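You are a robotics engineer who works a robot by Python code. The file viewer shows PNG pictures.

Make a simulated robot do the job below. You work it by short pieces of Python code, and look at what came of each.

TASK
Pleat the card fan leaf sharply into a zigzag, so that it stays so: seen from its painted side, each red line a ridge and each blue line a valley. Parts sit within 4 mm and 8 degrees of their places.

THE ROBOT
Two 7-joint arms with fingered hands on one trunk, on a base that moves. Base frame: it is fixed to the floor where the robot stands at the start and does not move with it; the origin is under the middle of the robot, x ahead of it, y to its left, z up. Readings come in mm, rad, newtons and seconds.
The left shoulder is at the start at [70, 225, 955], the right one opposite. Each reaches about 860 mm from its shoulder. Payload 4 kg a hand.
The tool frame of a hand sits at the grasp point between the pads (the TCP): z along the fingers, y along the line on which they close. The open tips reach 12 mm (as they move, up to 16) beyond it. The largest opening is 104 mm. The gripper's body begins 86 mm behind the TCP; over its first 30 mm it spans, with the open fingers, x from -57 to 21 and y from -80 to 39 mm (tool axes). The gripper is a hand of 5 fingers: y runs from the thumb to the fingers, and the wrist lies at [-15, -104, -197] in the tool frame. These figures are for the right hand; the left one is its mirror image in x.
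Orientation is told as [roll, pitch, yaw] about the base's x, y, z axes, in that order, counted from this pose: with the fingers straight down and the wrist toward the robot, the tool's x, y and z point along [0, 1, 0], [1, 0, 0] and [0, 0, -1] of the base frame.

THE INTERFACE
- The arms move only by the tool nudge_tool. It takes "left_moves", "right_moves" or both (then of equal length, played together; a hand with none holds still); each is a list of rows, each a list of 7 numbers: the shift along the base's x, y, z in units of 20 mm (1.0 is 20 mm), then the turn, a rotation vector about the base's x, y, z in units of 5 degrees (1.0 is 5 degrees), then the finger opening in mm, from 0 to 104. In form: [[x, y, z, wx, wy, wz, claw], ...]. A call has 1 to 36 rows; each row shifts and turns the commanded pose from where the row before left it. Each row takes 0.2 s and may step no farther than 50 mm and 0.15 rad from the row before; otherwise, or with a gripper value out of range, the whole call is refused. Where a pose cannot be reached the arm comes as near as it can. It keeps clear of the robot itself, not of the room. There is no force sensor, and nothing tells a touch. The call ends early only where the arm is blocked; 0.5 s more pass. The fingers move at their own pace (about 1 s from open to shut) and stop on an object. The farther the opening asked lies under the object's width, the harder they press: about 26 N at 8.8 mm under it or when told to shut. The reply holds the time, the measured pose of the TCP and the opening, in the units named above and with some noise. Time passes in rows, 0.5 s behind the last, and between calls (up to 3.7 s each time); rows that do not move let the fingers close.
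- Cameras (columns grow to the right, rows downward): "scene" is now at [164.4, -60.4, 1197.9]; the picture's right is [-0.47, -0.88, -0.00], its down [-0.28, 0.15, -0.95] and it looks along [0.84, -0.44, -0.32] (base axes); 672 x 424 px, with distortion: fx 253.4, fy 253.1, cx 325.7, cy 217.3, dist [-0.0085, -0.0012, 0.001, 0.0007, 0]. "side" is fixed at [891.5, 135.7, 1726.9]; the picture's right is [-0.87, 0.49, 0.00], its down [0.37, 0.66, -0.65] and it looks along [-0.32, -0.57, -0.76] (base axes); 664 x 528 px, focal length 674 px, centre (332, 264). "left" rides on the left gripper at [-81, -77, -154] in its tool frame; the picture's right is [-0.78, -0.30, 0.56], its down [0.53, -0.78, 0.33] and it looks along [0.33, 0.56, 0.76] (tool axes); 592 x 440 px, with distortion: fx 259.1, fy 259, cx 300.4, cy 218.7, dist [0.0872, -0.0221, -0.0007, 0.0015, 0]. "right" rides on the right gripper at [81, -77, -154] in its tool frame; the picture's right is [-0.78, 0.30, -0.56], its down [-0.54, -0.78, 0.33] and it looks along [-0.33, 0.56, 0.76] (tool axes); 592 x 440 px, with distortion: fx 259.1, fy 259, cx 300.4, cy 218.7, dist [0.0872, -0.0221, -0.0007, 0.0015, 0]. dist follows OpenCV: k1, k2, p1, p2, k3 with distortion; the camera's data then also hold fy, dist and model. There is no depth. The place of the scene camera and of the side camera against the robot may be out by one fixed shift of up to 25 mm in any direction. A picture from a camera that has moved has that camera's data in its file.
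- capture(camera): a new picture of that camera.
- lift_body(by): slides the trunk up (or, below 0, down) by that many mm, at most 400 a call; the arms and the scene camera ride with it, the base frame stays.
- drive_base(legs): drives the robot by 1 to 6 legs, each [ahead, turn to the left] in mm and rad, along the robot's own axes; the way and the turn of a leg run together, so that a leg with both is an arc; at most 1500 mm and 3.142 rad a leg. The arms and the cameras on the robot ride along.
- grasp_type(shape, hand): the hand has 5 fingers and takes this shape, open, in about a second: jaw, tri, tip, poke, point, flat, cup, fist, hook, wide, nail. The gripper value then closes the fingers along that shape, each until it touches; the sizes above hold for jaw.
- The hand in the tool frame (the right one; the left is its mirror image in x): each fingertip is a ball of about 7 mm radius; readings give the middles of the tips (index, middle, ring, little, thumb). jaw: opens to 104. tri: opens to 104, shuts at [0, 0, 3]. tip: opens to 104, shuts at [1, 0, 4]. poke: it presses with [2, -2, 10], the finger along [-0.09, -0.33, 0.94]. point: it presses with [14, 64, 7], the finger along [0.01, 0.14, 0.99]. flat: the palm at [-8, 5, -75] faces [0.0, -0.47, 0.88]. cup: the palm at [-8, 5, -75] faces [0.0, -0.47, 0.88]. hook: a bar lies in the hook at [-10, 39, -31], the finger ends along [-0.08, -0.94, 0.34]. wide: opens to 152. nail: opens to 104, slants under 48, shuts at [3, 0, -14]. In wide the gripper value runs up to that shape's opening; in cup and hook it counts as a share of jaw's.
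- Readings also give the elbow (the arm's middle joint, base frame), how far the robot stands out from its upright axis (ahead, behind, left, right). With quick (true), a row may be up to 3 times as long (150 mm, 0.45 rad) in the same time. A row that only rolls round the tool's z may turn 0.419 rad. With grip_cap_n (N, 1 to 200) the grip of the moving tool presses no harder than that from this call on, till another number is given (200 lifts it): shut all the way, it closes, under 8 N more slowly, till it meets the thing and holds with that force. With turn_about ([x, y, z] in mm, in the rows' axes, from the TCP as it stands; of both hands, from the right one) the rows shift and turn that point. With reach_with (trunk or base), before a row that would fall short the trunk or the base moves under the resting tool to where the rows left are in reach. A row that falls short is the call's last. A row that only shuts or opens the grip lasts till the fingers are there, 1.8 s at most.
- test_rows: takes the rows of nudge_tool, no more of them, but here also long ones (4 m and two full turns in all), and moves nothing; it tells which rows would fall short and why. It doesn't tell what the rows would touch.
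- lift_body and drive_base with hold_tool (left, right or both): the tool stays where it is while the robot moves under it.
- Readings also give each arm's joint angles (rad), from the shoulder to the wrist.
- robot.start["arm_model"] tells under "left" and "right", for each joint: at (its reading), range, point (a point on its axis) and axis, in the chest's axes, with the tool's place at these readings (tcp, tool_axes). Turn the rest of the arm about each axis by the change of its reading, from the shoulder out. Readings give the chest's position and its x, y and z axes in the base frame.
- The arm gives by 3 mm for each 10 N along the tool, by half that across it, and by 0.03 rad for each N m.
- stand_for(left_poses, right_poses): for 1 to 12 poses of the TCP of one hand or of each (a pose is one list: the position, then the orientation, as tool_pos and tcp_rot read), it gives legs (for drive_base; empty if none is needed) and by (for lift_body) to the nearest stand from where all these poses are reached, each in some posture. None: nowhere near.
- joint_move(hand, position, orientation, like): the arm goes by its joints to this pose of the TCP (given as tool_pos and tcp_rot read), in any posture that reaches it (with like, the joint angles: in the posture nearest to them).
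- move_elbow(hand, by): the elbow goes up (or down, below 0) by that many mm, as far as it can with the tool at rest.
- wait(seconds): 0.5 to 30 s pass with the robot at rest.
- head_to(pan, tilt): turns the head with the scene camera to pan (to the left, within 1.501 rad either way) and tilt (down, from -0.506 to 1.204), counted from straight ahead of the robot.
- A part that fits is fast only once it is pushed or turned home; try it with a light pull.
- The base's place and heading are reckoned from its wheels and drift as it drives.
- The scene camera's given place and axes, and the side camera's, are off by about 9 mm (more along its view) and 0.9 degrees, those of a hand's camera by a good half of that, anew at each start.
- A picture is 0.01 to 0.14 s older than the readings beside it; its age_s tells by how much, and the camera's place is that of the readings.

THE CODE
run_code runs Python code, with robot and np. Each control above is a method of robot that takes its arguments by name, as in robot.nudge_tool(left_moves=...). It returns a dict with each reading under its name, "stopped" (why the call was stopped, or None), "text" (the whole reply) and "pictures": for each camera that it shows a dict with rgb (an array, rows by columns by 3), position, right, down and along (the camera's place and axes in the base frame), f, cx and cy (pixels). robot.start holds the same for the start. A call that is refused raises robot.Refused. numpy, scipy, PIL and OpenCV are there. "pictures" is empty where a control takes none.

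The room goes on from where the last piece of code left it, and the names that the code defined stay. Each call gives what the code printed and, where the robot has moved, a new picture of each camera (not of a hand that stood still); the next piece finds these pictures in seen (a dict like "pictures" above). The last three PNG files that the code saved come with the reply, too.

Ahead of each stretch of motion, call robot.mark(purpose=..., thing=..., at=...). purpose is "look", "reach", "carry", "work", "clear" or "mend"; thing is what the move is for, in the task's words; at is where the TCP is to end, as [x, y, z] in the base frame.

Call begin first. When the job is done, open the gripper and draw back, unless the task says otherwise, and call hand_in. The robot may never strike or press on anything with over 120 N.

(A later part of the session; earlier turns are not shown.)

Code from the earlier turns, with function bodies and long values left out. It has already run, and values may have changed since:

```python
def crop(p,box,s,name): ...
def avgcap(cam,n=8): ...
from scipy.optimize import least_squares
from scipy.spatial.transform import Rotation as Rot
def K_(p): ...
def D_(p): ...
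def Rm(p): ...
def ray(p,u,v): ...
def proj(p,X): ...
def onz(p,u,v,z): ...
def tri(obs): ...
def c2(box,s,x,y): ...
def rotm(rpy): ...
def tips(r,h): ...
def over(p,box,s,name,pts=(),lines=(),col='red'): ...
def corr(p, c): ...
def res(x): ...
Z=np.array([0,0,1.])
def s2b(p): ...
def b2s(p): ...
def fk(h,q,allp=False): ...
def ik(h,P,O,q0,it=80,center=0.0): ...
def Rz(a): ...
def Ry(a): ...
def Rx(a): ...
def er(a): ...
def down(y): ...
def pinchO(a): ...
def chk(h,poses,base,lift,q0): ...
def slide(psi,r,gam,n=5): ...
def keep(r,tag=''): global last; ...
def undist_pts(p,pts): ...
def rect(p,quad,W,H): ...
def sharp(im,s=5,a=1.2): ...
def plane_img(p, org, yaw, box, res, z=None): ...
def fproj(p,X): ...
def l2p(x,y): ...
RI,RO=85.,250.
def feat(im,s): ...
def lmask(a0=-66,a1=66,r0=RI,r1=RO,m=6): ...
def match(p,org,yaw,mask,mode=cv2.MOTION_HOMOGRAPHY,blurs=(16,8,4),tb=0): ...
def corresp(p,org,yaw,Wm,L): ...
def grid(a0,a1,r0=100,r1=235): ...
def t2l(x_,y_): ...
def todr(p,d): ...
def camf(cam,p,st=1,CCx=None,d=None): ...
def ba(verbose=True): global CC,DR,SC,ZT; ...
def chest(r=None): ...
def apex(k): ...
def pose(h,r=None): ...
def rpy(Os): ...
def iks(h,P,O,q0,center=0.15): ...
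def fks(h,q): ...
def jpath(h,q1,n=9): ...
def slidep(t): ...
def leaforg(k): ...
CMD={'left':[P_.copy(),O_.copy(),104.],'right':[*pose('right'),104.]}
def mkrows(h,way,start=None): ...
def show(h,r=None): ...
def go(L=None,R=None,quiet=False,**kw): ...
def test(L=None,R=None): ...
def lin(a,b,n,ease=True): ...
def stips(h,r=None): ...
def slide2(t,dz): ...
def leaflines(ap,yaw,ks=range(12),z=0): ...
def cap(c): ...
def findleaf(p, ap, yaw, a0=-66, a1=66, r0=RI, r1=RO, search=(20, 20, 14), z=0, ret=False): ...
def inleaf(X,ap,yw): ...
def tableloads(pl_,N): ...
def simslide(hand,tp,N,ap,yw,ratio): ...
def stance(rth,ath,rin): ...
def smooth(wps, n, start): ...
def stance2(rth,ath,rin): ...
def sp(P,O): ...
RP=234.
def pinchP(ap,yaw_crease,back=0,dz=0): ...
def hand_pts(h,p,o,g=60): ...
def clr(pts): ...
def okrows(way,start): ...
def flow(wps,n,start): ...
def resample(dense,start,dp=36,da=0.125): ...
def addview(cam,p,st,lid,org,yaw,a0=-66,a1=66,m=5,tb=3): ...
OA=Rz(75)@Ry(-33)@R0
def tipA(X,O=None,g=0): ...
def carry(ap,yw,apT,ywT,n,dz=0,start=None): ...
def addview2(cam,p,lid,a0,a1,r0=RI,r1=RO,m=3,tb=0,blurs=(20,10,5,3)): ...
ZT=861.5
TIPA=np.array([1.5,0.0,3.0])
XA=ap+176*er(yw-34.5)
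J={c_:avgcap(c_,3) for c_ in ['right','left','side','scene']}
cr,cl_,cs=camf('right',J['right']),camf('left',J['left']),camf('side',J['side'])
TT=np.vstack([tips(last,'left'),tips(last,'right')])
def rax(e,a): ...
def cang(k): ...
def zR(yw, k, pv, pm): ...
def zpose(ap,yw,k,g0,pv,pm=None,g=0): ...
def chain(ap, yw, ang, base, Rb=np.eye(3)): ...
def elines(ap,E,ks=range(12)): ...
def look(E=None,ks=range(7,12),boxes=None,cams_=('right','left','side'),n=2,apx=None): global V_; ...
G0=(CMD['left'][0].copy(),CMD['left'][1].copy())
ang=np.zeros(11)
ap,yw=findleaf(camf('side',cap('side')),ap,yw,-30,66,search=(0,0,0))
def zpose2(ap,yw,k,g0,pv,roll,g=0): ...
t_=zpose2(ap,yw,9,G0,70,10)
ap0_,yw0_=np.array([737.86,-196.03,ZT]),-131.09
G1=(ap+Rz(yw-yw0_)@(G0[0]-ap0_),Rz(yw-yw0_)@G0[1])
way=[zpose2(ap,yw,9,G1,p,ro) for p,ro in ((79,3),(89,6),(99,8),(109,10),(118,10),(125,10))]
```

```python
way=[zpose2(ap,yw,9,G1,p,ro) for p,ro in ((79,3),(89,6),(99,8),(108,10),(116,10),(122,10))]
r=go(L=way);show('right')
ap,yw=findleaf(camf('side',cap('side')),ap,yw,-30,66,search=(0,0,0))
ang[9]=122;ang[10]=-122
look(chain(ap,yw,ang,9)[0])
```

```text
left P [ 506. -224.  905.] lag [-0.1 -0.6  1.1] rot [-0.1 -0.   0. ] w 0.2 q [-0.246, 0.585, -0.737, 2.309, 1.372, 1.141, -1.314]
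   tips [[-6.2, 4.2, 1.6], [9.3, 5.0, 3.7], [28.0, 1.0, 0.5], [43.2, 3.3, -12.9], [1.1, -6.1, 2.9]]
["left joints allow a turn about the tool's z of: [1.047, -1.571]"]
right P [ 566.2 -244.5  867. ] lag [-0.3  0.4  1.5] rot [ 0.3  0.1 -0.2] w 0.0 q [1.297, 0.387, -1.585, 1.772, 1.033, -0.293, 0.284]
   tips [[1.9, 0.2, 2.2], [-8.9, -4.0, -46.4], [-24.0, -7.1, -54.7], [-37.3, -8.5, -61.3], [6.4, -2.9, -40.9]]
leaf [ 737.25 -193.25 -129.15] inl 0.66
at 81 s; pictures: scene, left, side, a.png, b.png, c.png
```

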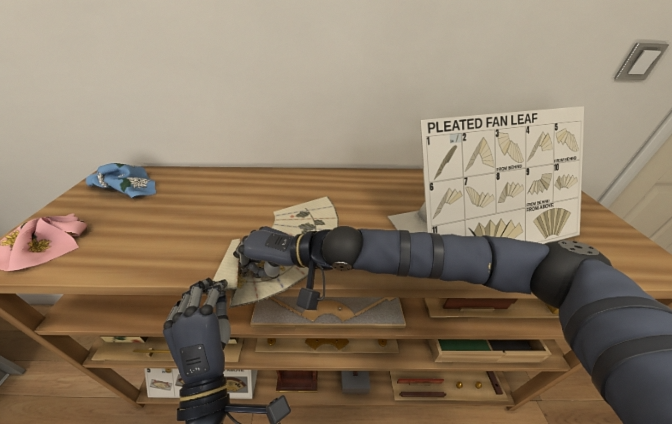

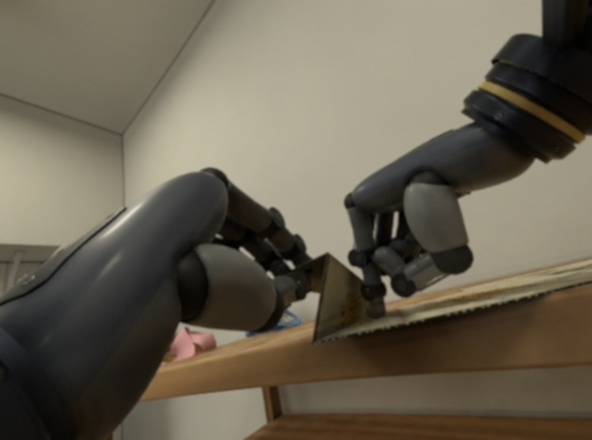

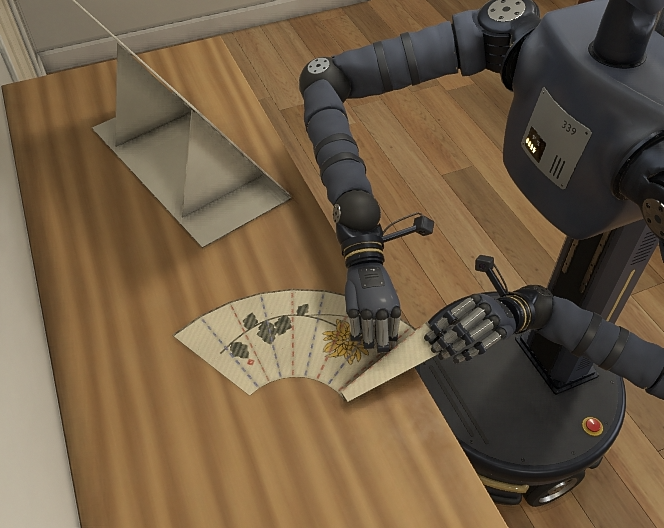

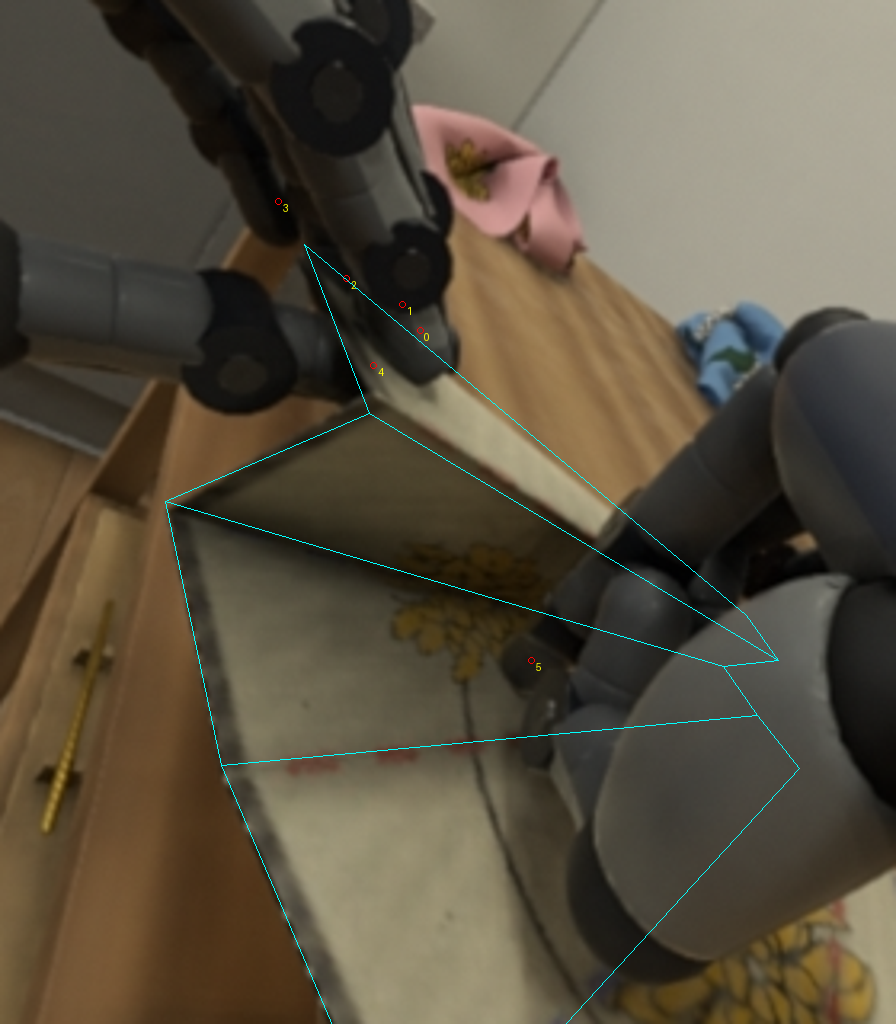

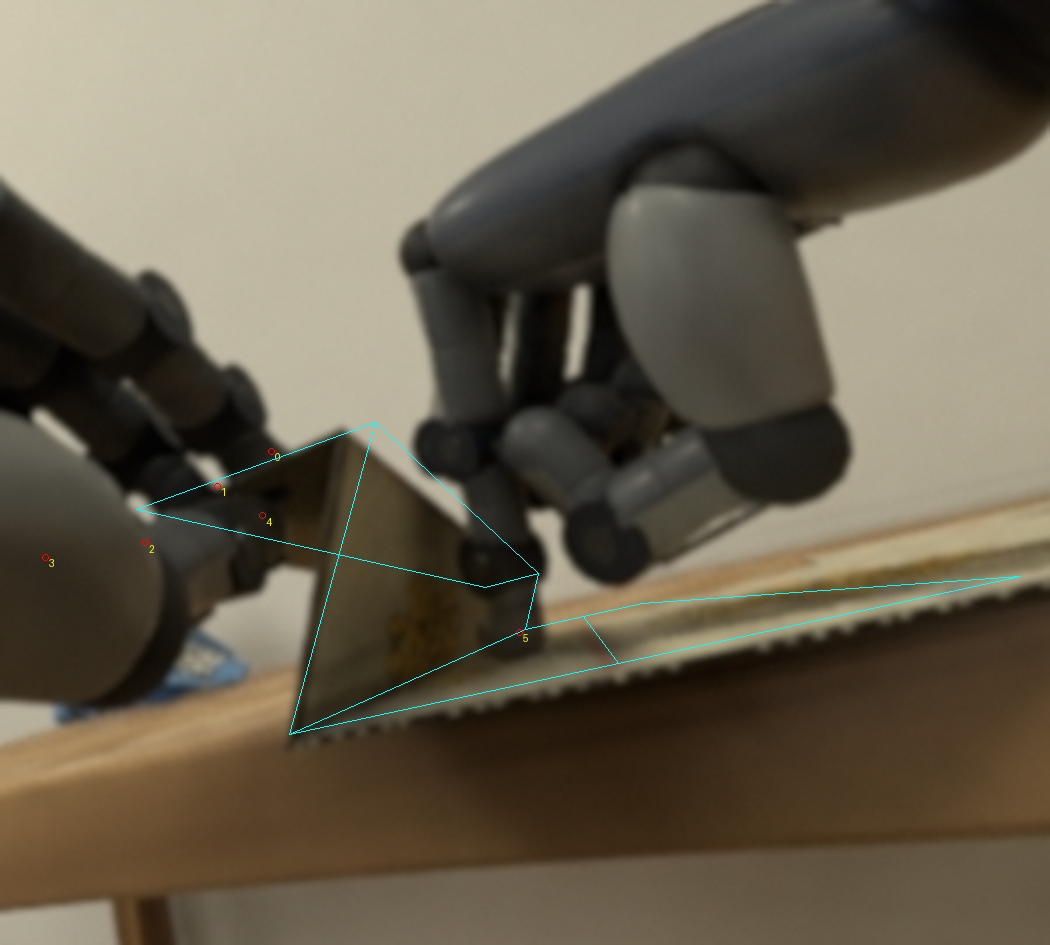

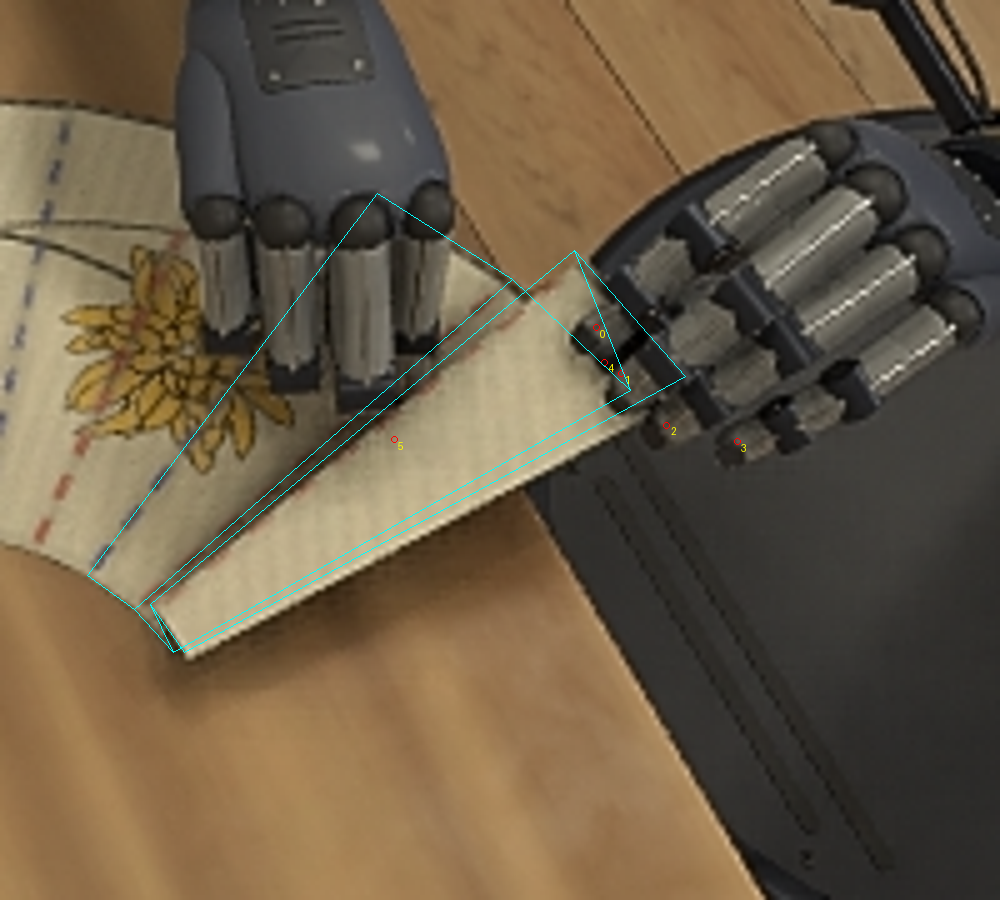

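```python
c=CMD['left'];zt=c[1][:,2];yt=c[1][:,1]
robot.mark(purpose="clear",thing="first pleat of the fan leaf",at=s2b(c[0]-zt*32).round(0).tolist())
r=go(L=[(c[0]+yt*2,c[1],16),(c[0]+yt*4-zt*3,c[1],18),(c[0]+yt*4-zt*16,c[1],20),(c[0]+yt*2-zt*32,c[1],26)])
ap,yw=findleaf(camf('side',cap('side')),ap,yw,-30,66,search=(0,0,0))
ang[9]=90;ang[10]=-90
look(chain(ap,yw,ang,9)[0],boxes={'left':((250,170,550,400),3.5)})
```

```text
left P [ 475.7 -227.8  911.3] lag [ 0.6 -1.5 -0.1] rot [-0.2  0.1  0.1] w 25.3 q [-0.323, 0.6, -0.77, 2.377, 1.304, 1.169, -1.332]
   tips [[-6.3, 18.9, 4.3], [12.7, 22.4, 3.8], [27.8, 23.2, -0.6], [43.3, 22.2, -11.8], [0.2, -21.2, 3.2]]
["left joints allow a turn about the tool's z of: [0.698, -1.047]"]
leaf [ 735.14 -186.35 -127.05] inl 0.68
at 83 s; pictures: scene, left, side, a.png, b.png, c.png
```

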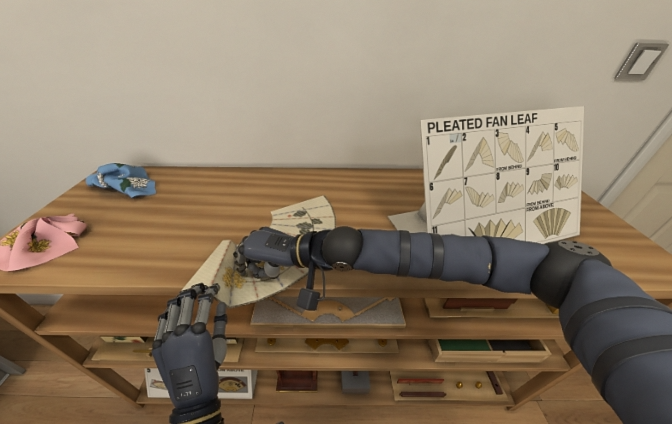

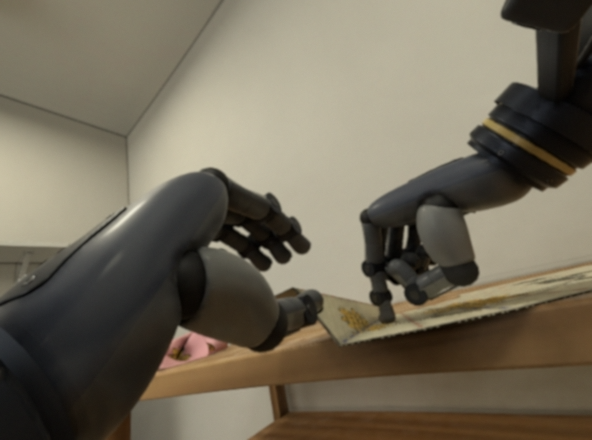

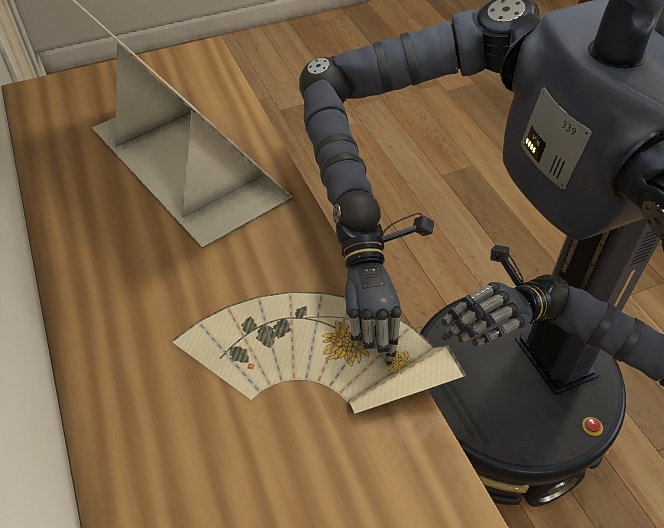

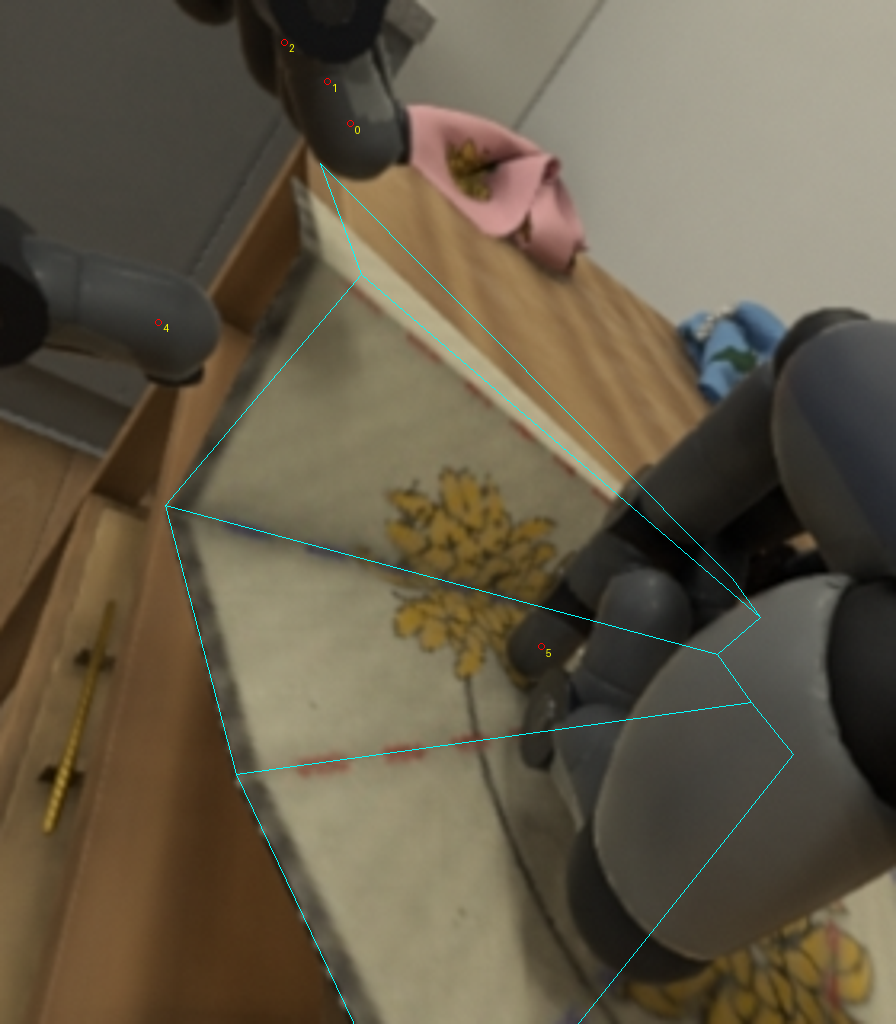

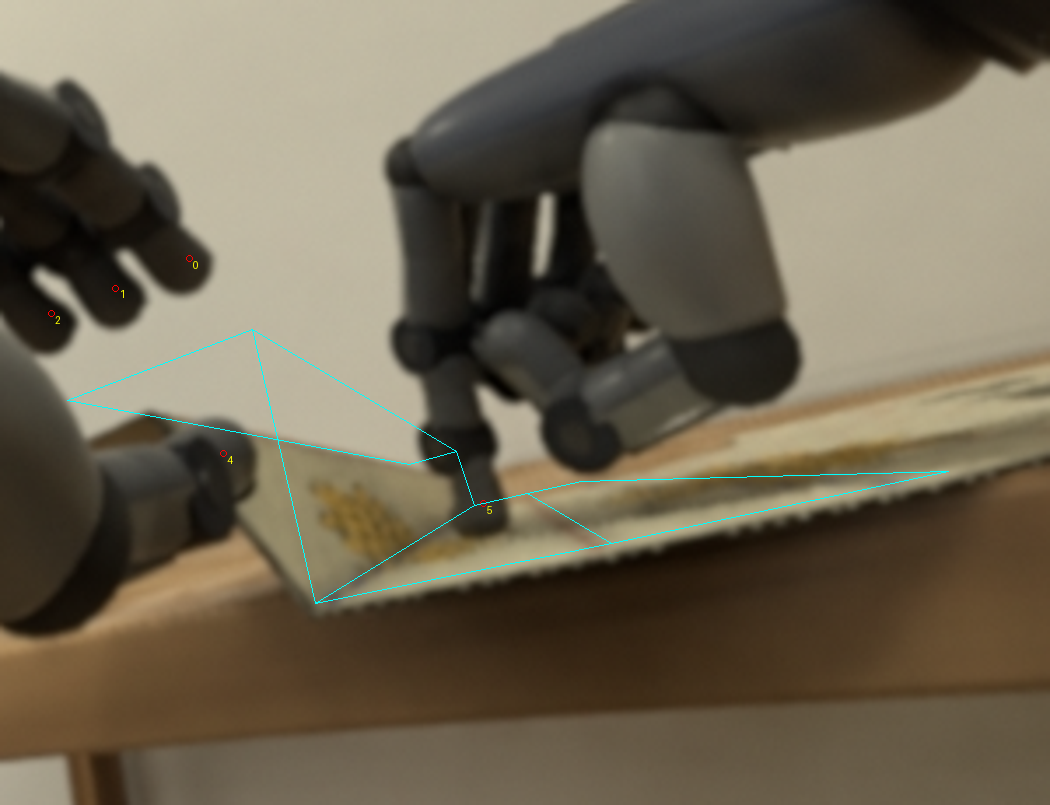

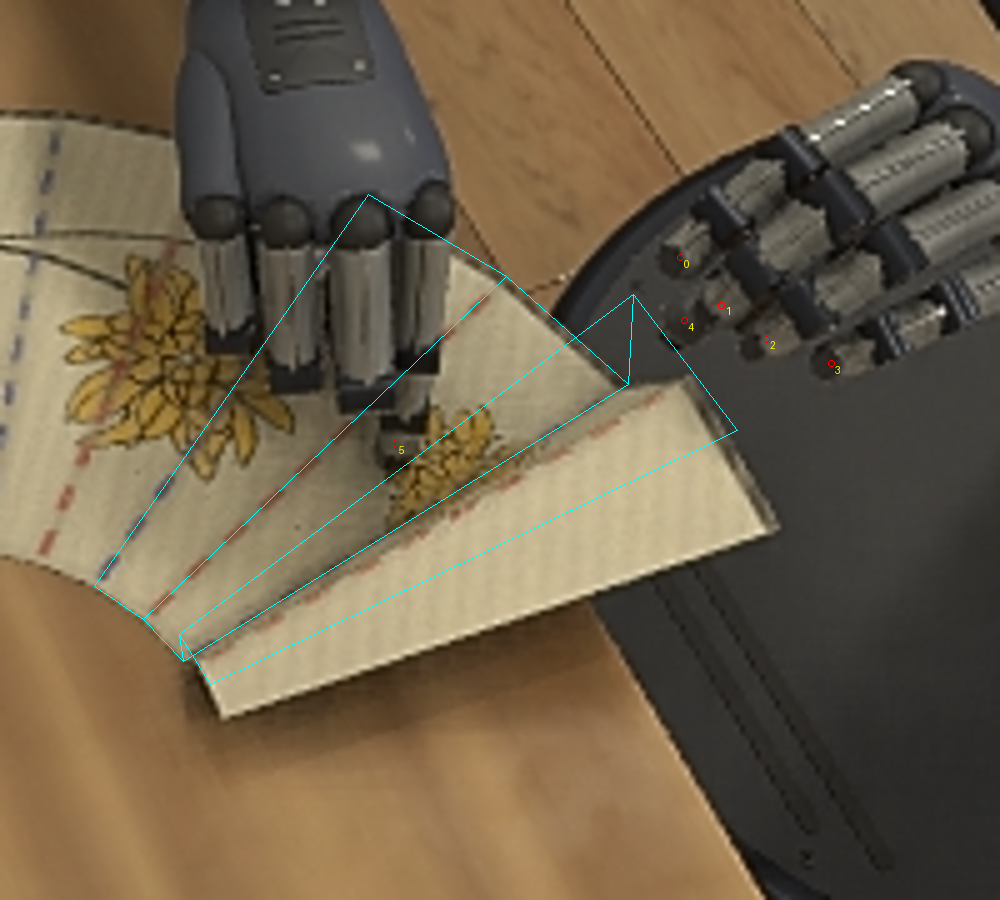

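```python
def fitang(picks,free,ang,base,apx,ywx,freepose=False):
    # picks: (camera, edge index, radius, (u,v))
    def un(x):
        a=ang.copy();a[free]=x[:len(free)]
        if freepose: y=x[len(free):];return a,apx+y[:3],Rot.from_rotvec(np.radians(y[3:6])).as_matrix()
        return a,apx,np.eye(3)
    def f(x):
        a,p,Rb=un(x);E=chain(p,ywx,a,base,Rb)[0]
        r=np.concatenate([fproj(c,s2b(p+rr*E[k]))[0]-uv for c,k,rr,uv in picks])
        if freepose: r=np.r_[r,x[len(free):]*freepose]
        return r
    s=least_squares(f,np.r_[ang[free],np.zeros(6 if freepose else 0)],loss='soft_l1')
    print('angles',s.x.round(1),'res',s.fun[:2*len(picks)].round(1));return un(s.x)
pr=lambda x,y:c2((120,60),3.2,x,y);psd=lambda x,y:c2((310,270),5,x,y)
ang,_,_=fitang([(V_['right'],10,RO,pr(308,250)),(V_['right'],11,RO,pr(297,180)),(V_['side'],10,RO,psd(688,376)),(V_['side'],11,RO,psd(778,528)),(V_['side'],11,RI,psd(224,718)),(V_['side'],10,RI,psd(195,662)),(V_['left'],10,RO,c2((250,170),3.5,142,414))],[9,10],ang,9,ap,yw)
print(inleaf(stips('right'),ap,yw)[0])
```

```text
angles [ 57.2 -60.9] res [-2.8 -4.9 -2.4 -2.3  1.   0.2  0.7  0.5 -0.1  0.2  0.6  0.3  1.7 -2.9]
[177.71618927 -35.2463111    5.68999032]
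at 83 s; pictures: none, as the robot has not moved
```

```python
AG_=6.9
def grip0(ap,yw,k,rp=RP):
    # hand pose on the panel beyond the ridge line k, with the leaf flat
    a=yw+cang(k)-AG_;return ap+(rp+3.0)*er(a)-Z*0.5,pinchO(a)
def back(p,d,g=None,up=0): return (p[0]-p[1][:,2]*d+p[1][:,1]*up,p[1],p[2] if g is None else g)
def shut(p,n=3): return [(p[0],p[1],0)]*n
G1=grip0(ap,yw,10)
pg=zpose(ap,yw,9,G1,57,60,g=22)
robot.mark(purpose="reach",thing="end panel of the fan leaf",at=s2b(pg[0]).round(0).tolist())
r=go(L=flow([back(pg,30,26),back(pg,12,24),pg],8,CMD['left']))
r=go(L=shut(pg))
way=[zpose2(ap,yw,9,G1,p,ro) for p,ro in ((66,1),(78,3),(90,5),(102,6),(112,7),(120,7))]
robot.mark(purpose="work",thing="first pleat of the fan leaf",at=s2b(way[-1][0]).round(0).tolist())
r=go(L=way)
ap,yw=findleaf(camf('side',cap('side')),ap,yw,-30,66,search=(0,0,0))
ang[9]=120;ang[10]=-120
look(chain(ap,yw,ang,9)[0])
```

```text
left P [ 501.4 -176.   900.5] lag [-0.2 -0.3  0.2] rot [-0.2  0.1  0. ] w 23.4 q [-0.339, 0.958, -0.62, 2.339, 1.408, 1.126, -1.042]
   tips [[-6.0, 18.6, 4.1], [10.9, 18.3, 4.0], [28.7, 18.4, -0.6], [43.0, 21.4, -12.3], [0.2, -18.8, 2.8]]
["left joints allow a turn about the tool's z of: [1.571, -1.396]"]
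left P [ 502.7 -176.6  900. ] lag [ 1.2 -1.  -0.3] rot [-0.1  0.2  0. ] w 0.2 q [-0.337, 0.956, -0.62, 2.337, 1.408, 1.126, -1.042]
   tips [[-5.6, 4.6, 3.6], [9.7, 4.2, 3.9], [28.7, -0.1, -0.5], [41.8, 2.6, -12.4], [-1.1, -4.5, 2.6]]
["left joints allow a turn about the tool's z of: [1.571, -1.396]"]
left P [ 505.1 -228.1  904. ] lag [-0.3 -1.2  0.4] rot [ 0.1 -0.2  0.2] w 0.2 q [-0.234, 0.543, -0.756, 2.306, 1.356, 1.154, -1.419]
   tips [[-5.9, 3.9, 4.0], [9.7, 4.2, 3.9], [28.7, -0.1, -0.5], [41.8, 2.6, -12.4], [0.4, -5.3, 2.3]]
["left joints allow a turn about the tool's z of: [1.047, -1.571]"]
leaf [ 733.47 -184.39 -125.64] inl 0.68
at 88 s; pictures: scene, left, side, a.png, b.png, c.png
```

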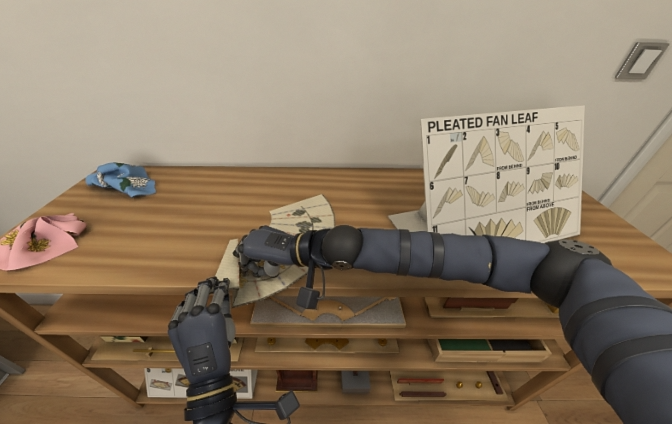

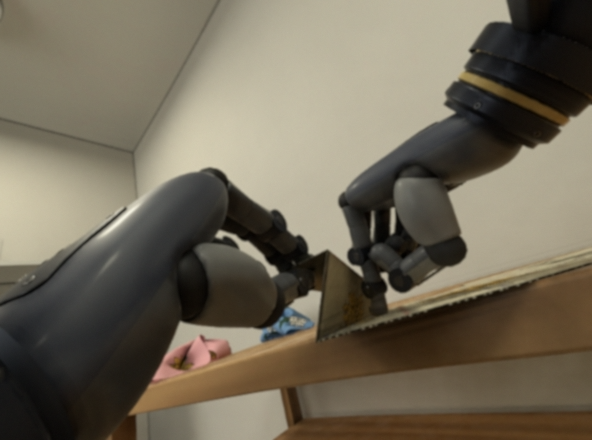

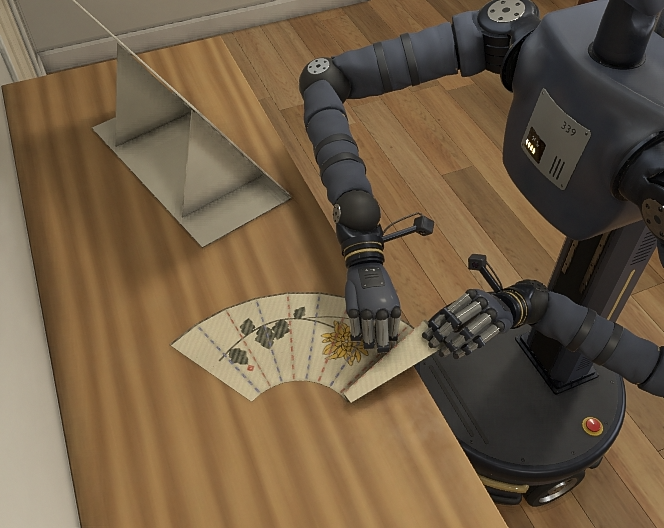

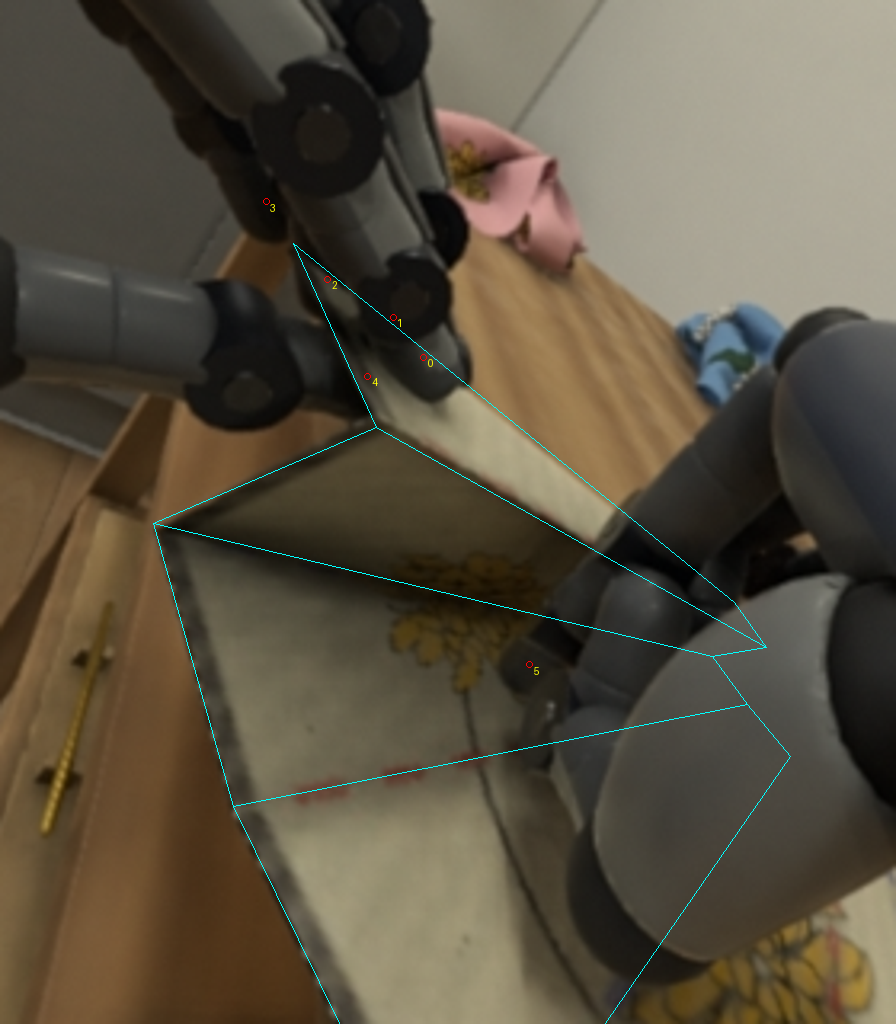

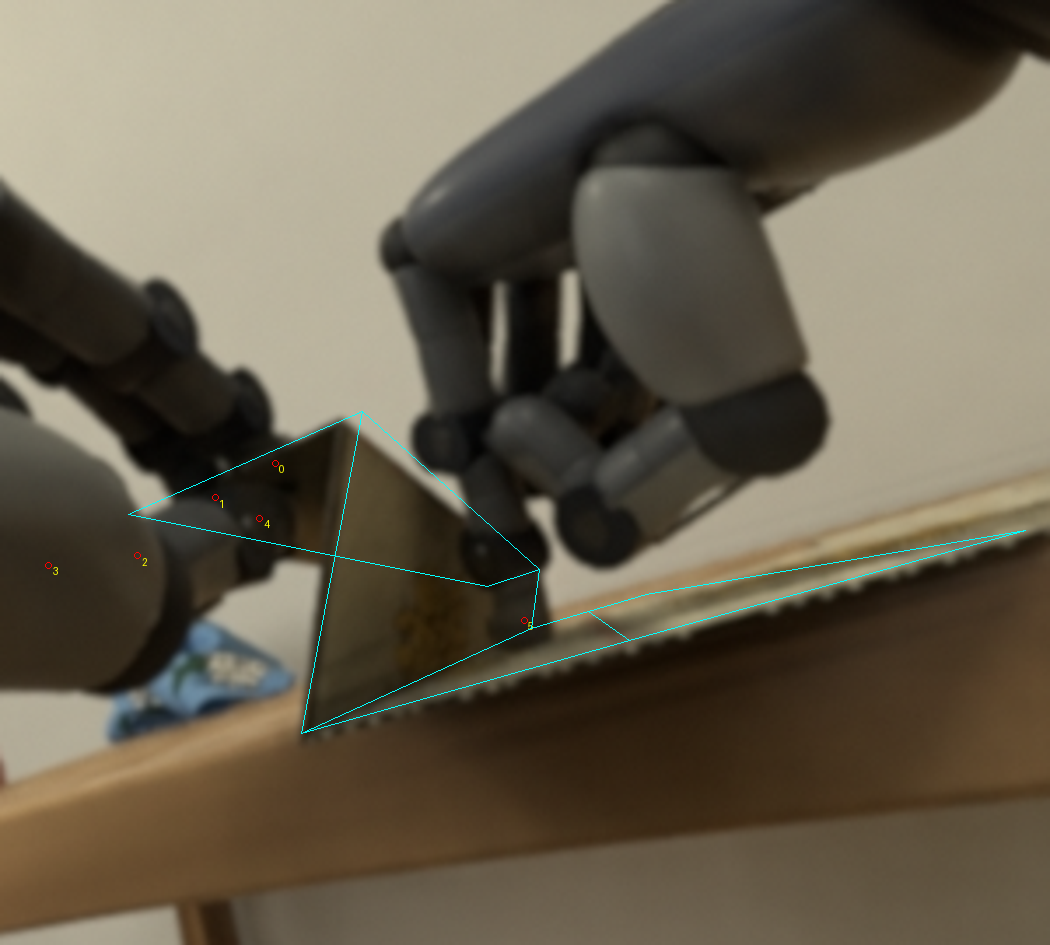

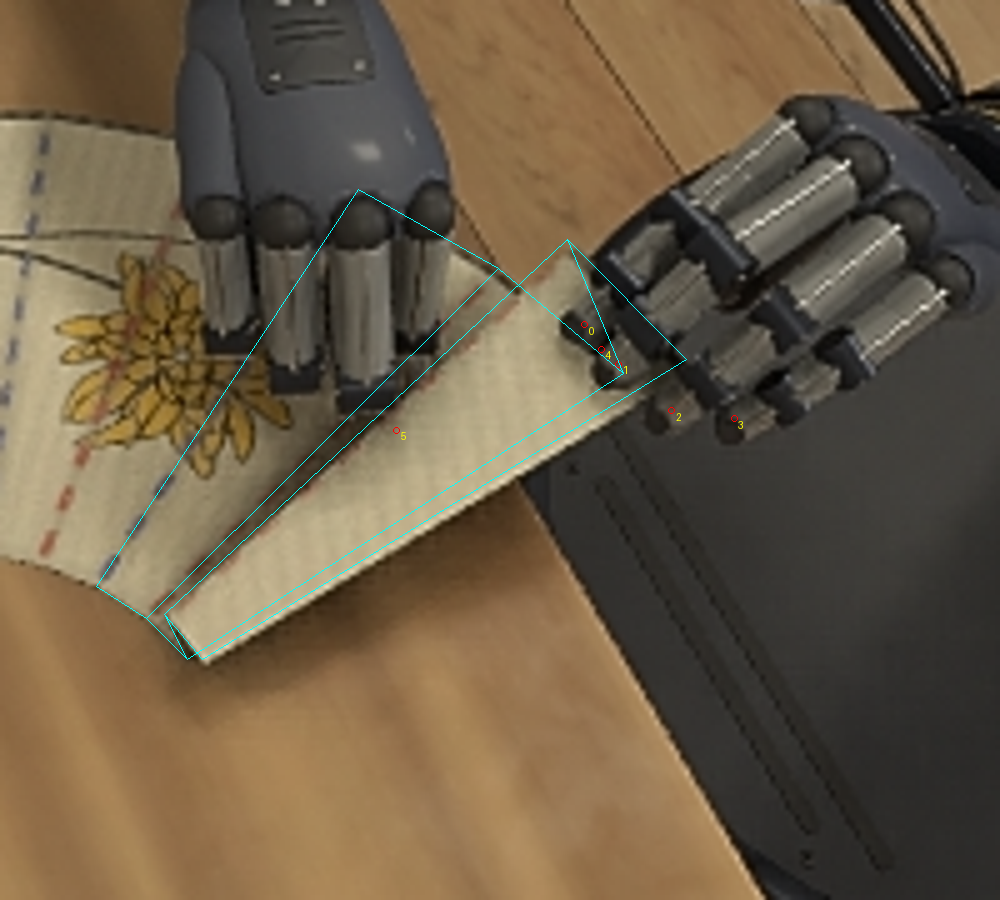

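```python
G1=grip0(ap,yw,10)
def toppt(ap,yw,k,phi,h,rr=176,da=5.3):
    R_=zR(yw,k,phi,phi);return ap+R_@(rr*er(yw+cang(k+1)-da))+Z*h
def low(p,d): return (p[0]-Z*d,p[1],p[2])
tA=er(yw-36+90)
x0=CMD['right'][0]+OA@TIPA
Lw=[low(zpose2(ap,yw,9,G1,p,ro),d) for p,ro,d in ((121,7,2),(123,6,2),(129,5,1.5),(135,3,1),(140,2,0))]
Rw=[tipA(x0+Z*h+tA*s_,g=104) for h,s_ in ((0,0),(8,3),(18,11),(30,14),(42,10))]
r=go(L=Lw,R=Rw)
ap,yw=findleaf(camf('side',cap('side')),ap,yw,-30,66,search=(5,5,6))
ang[9]=140;ang[10]=-140
look(chain(ap,yw,ang,9)[0])
```

```text
left P [ 507.1 -243.4  893.3] lag [1.  0.3 0.5] rot [-0.2  0.2 -0.4] w 0.2 q [-0.199, 0.48, -0.806, 2.22, 1.258, 1.182, -1.489]
   tips [[-6.2, 4.9, 4.3], [10.6, 4.5, 3.8], [28.7, -0.1, -0.5], [41.8, 2.6, -12.4], [-2.4, -5.5, 1.7]]
right P [ 568.  -252.9  906.3] lag [-1.6  1.4 -1.2] rot [ 0.   0.2 -0.1] w 0.0 q [1.403, 0.417, -1.583, 1.813, 1.143, -0.319, 0.281]
   tips [[2.6, -0.9, 3.8], [-8.9, -4.0, -46.4], [-24.0, -7.1, -54.7], [-37.3, -8.5, -61.3], [5.6, -4.6, -41.3]]
["left joints allow a turn about the tool's z of: [1.047, -1.571]", "right joints allow a turn about the tool's z of: [2.793, 0.0]"]
leaf [ 732.16 -181.84 -123.29] inl 0.64
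at 90 s; pictures: scene, right, left, side, a.png, b.png, c.png
```

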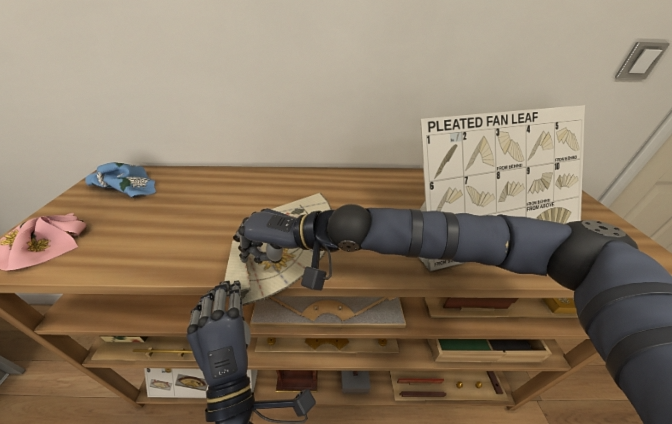

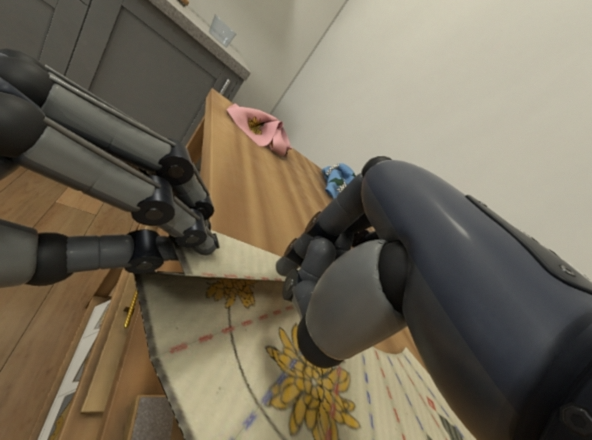

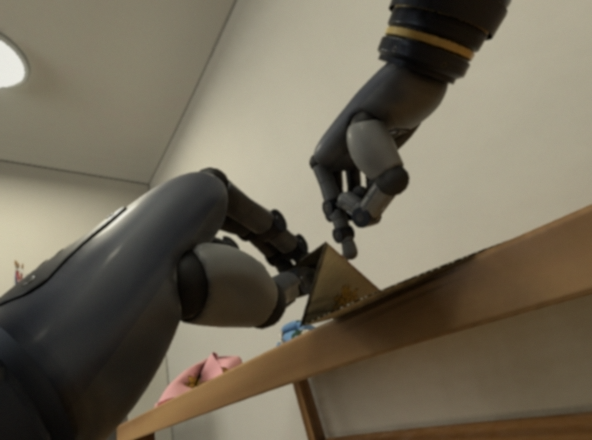

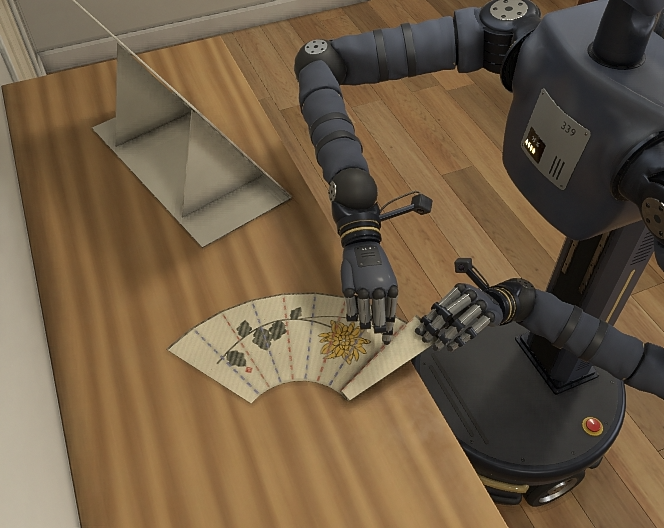

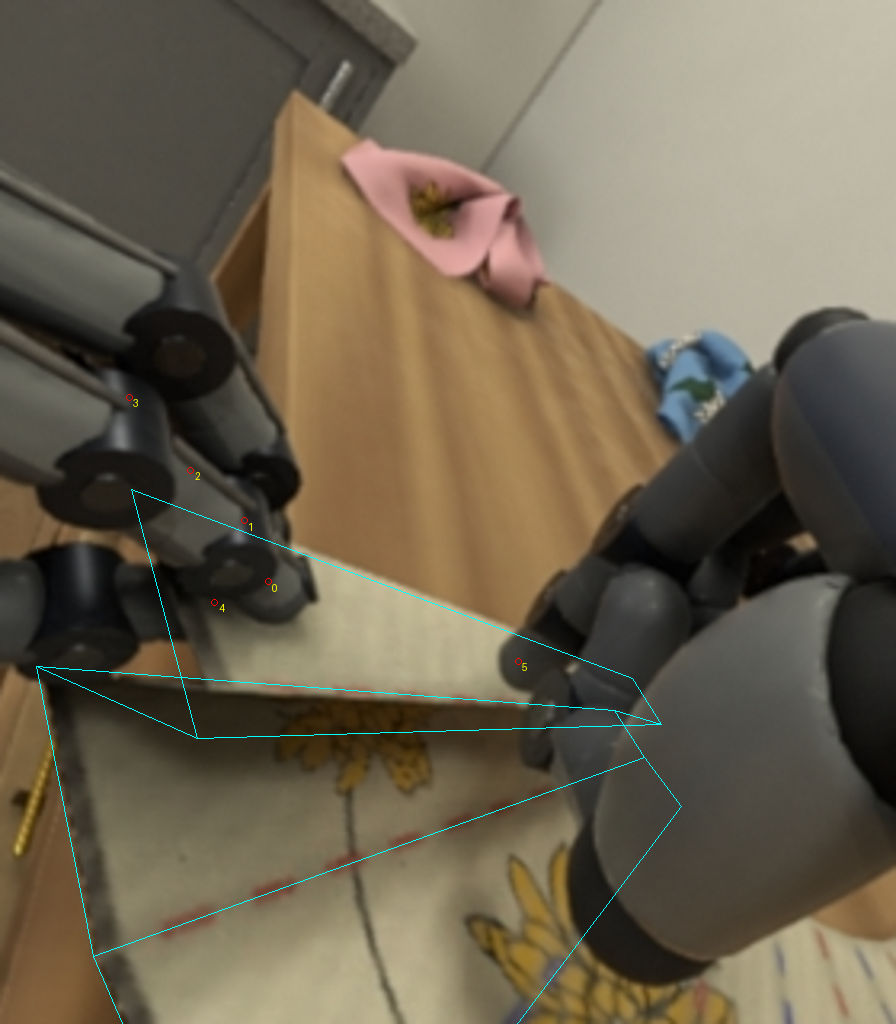

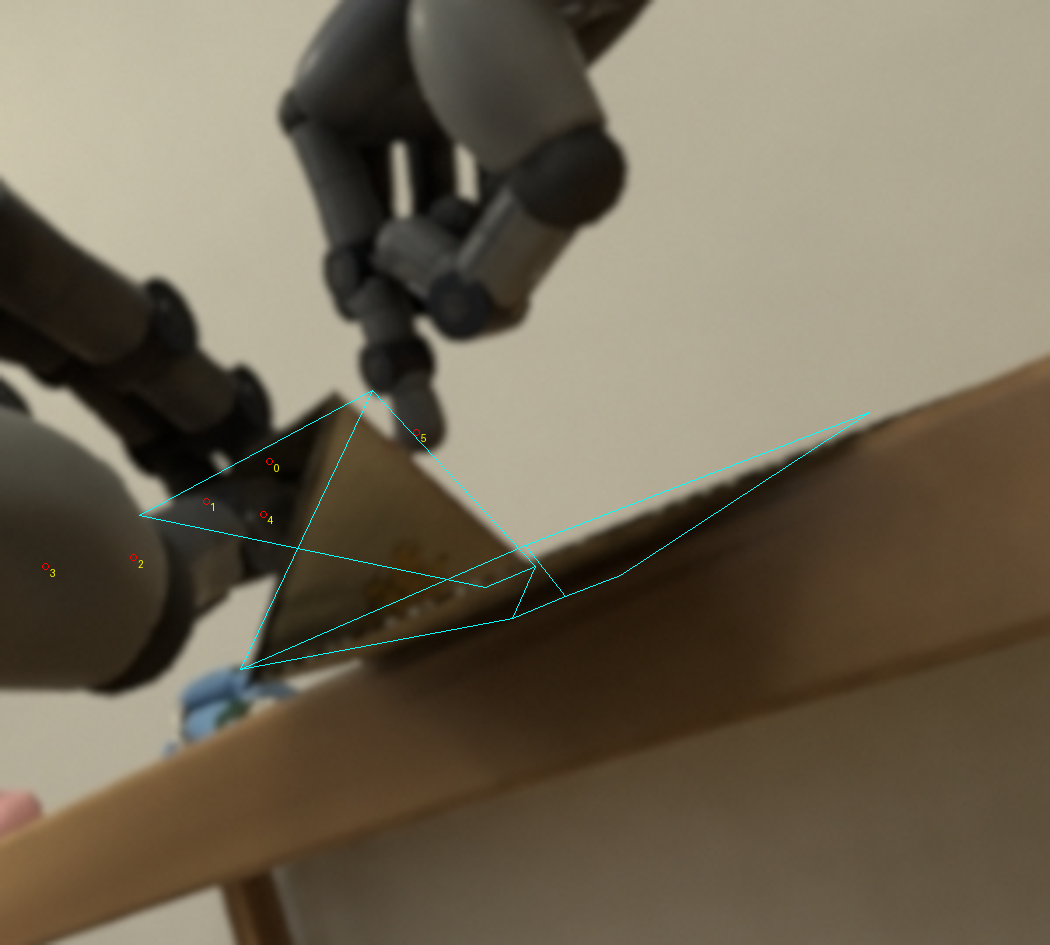

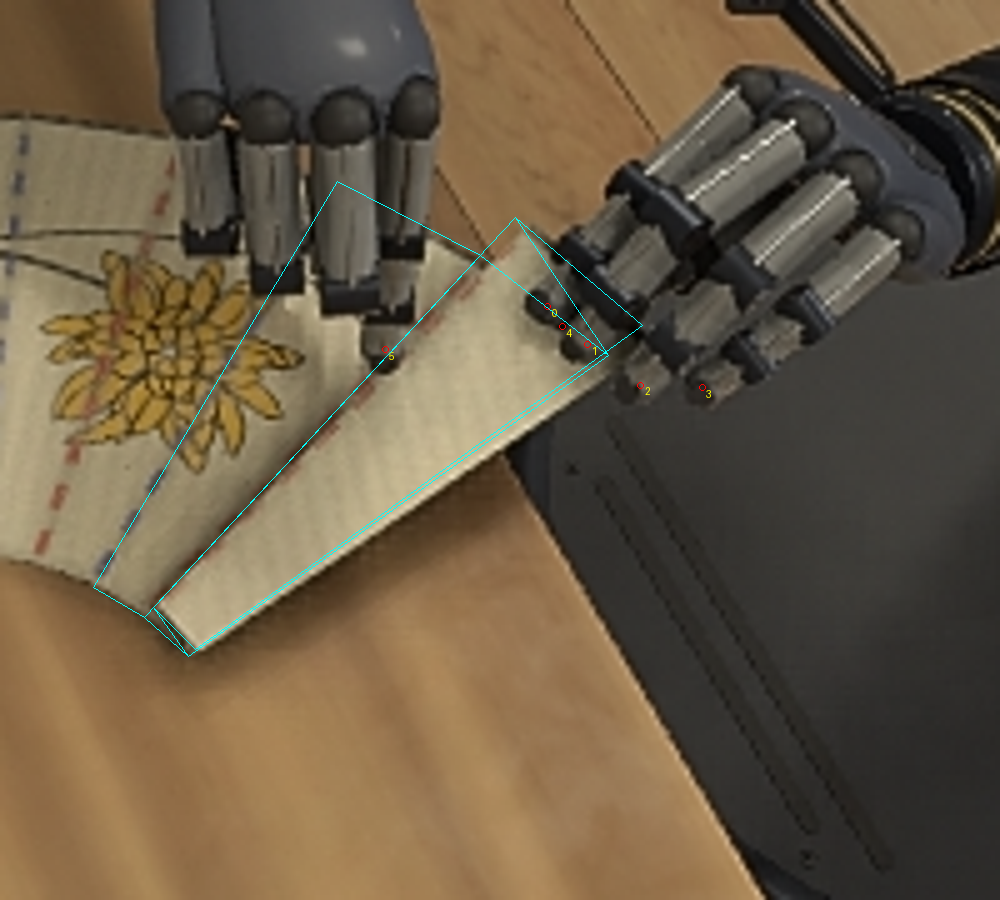

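```python
pl_=lambda x,y:c2((230,130),3.5,x,y)
ang,_,_=fitang([(V_['right'],10,RO,pr(207,688)),(V_['left'],10,RO,pl_(337,394)),(V_['side'],11,RI,psd(197,652)),(V_['side'],10,RI,psd(157,603)),(V_['left'],11,RI*0+RO,pl_(150,540))][:4],[9,10],ang,9,ap,yw)
print(inleaf(stips('left'),ap,yw).round(1))
PH=float(ang[9])
xa=toppt(ap,yw,9,PH,3.5);print(xa,inleaf(xa,ap,yw))
robot.mark(purpose="reach",thing="top of the first pleat",at=s2b(tipA(xa)[0]).round(0).tolist())
x0=CMD['right'][0]+OA@TIPA
r=go(R=flow([tipA(np.r_[xa[:2]*0.8+x0[:2]*0.2,x0[2]-1],g=104),tipA(xa-Z*0.5,g=104)],5,CMD['right']))
look(chain(ap,yw,ang,9)[0])
```

```text
angles [ 132.4 -135.7] res [ 0.5  0.   0.5 -4.5  0.2 -0.  -0.1  1. ]
[[228.5 -39.9  36.3]
 [229.1 -44.1  35.3]
 [235.2 -48.4  30.6]
 [248.3 -51.2  34.3]
 [232.4 -40.7  26.2]]
[ 566.31201266 -234.15335683  892.06720419] [[173.90620017 -39.20140023  30.56720419]]
right P [ 565.6 -235.3  895.2] lag [-1.7  0.8  1.1] rot [ 0.1  0.2 -0.2] w 0.0 q [1.347, 0.361, -1.56, 1.777, 1.061, -0.339, 0.314]
   tips [[3.1, 1.0, 2.7], [-8.9, -4.0, -46.4], [-24.0, -7.1, -54.7], [-37.3, -8.5, -61.3], [6.4, -3.4, -41.3]]
["right joints allow a turn about the tool's z of: [2.793, 0.0]"]
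at 91 s; pictures: scene, right, side, a.png, b.png, c.png
```

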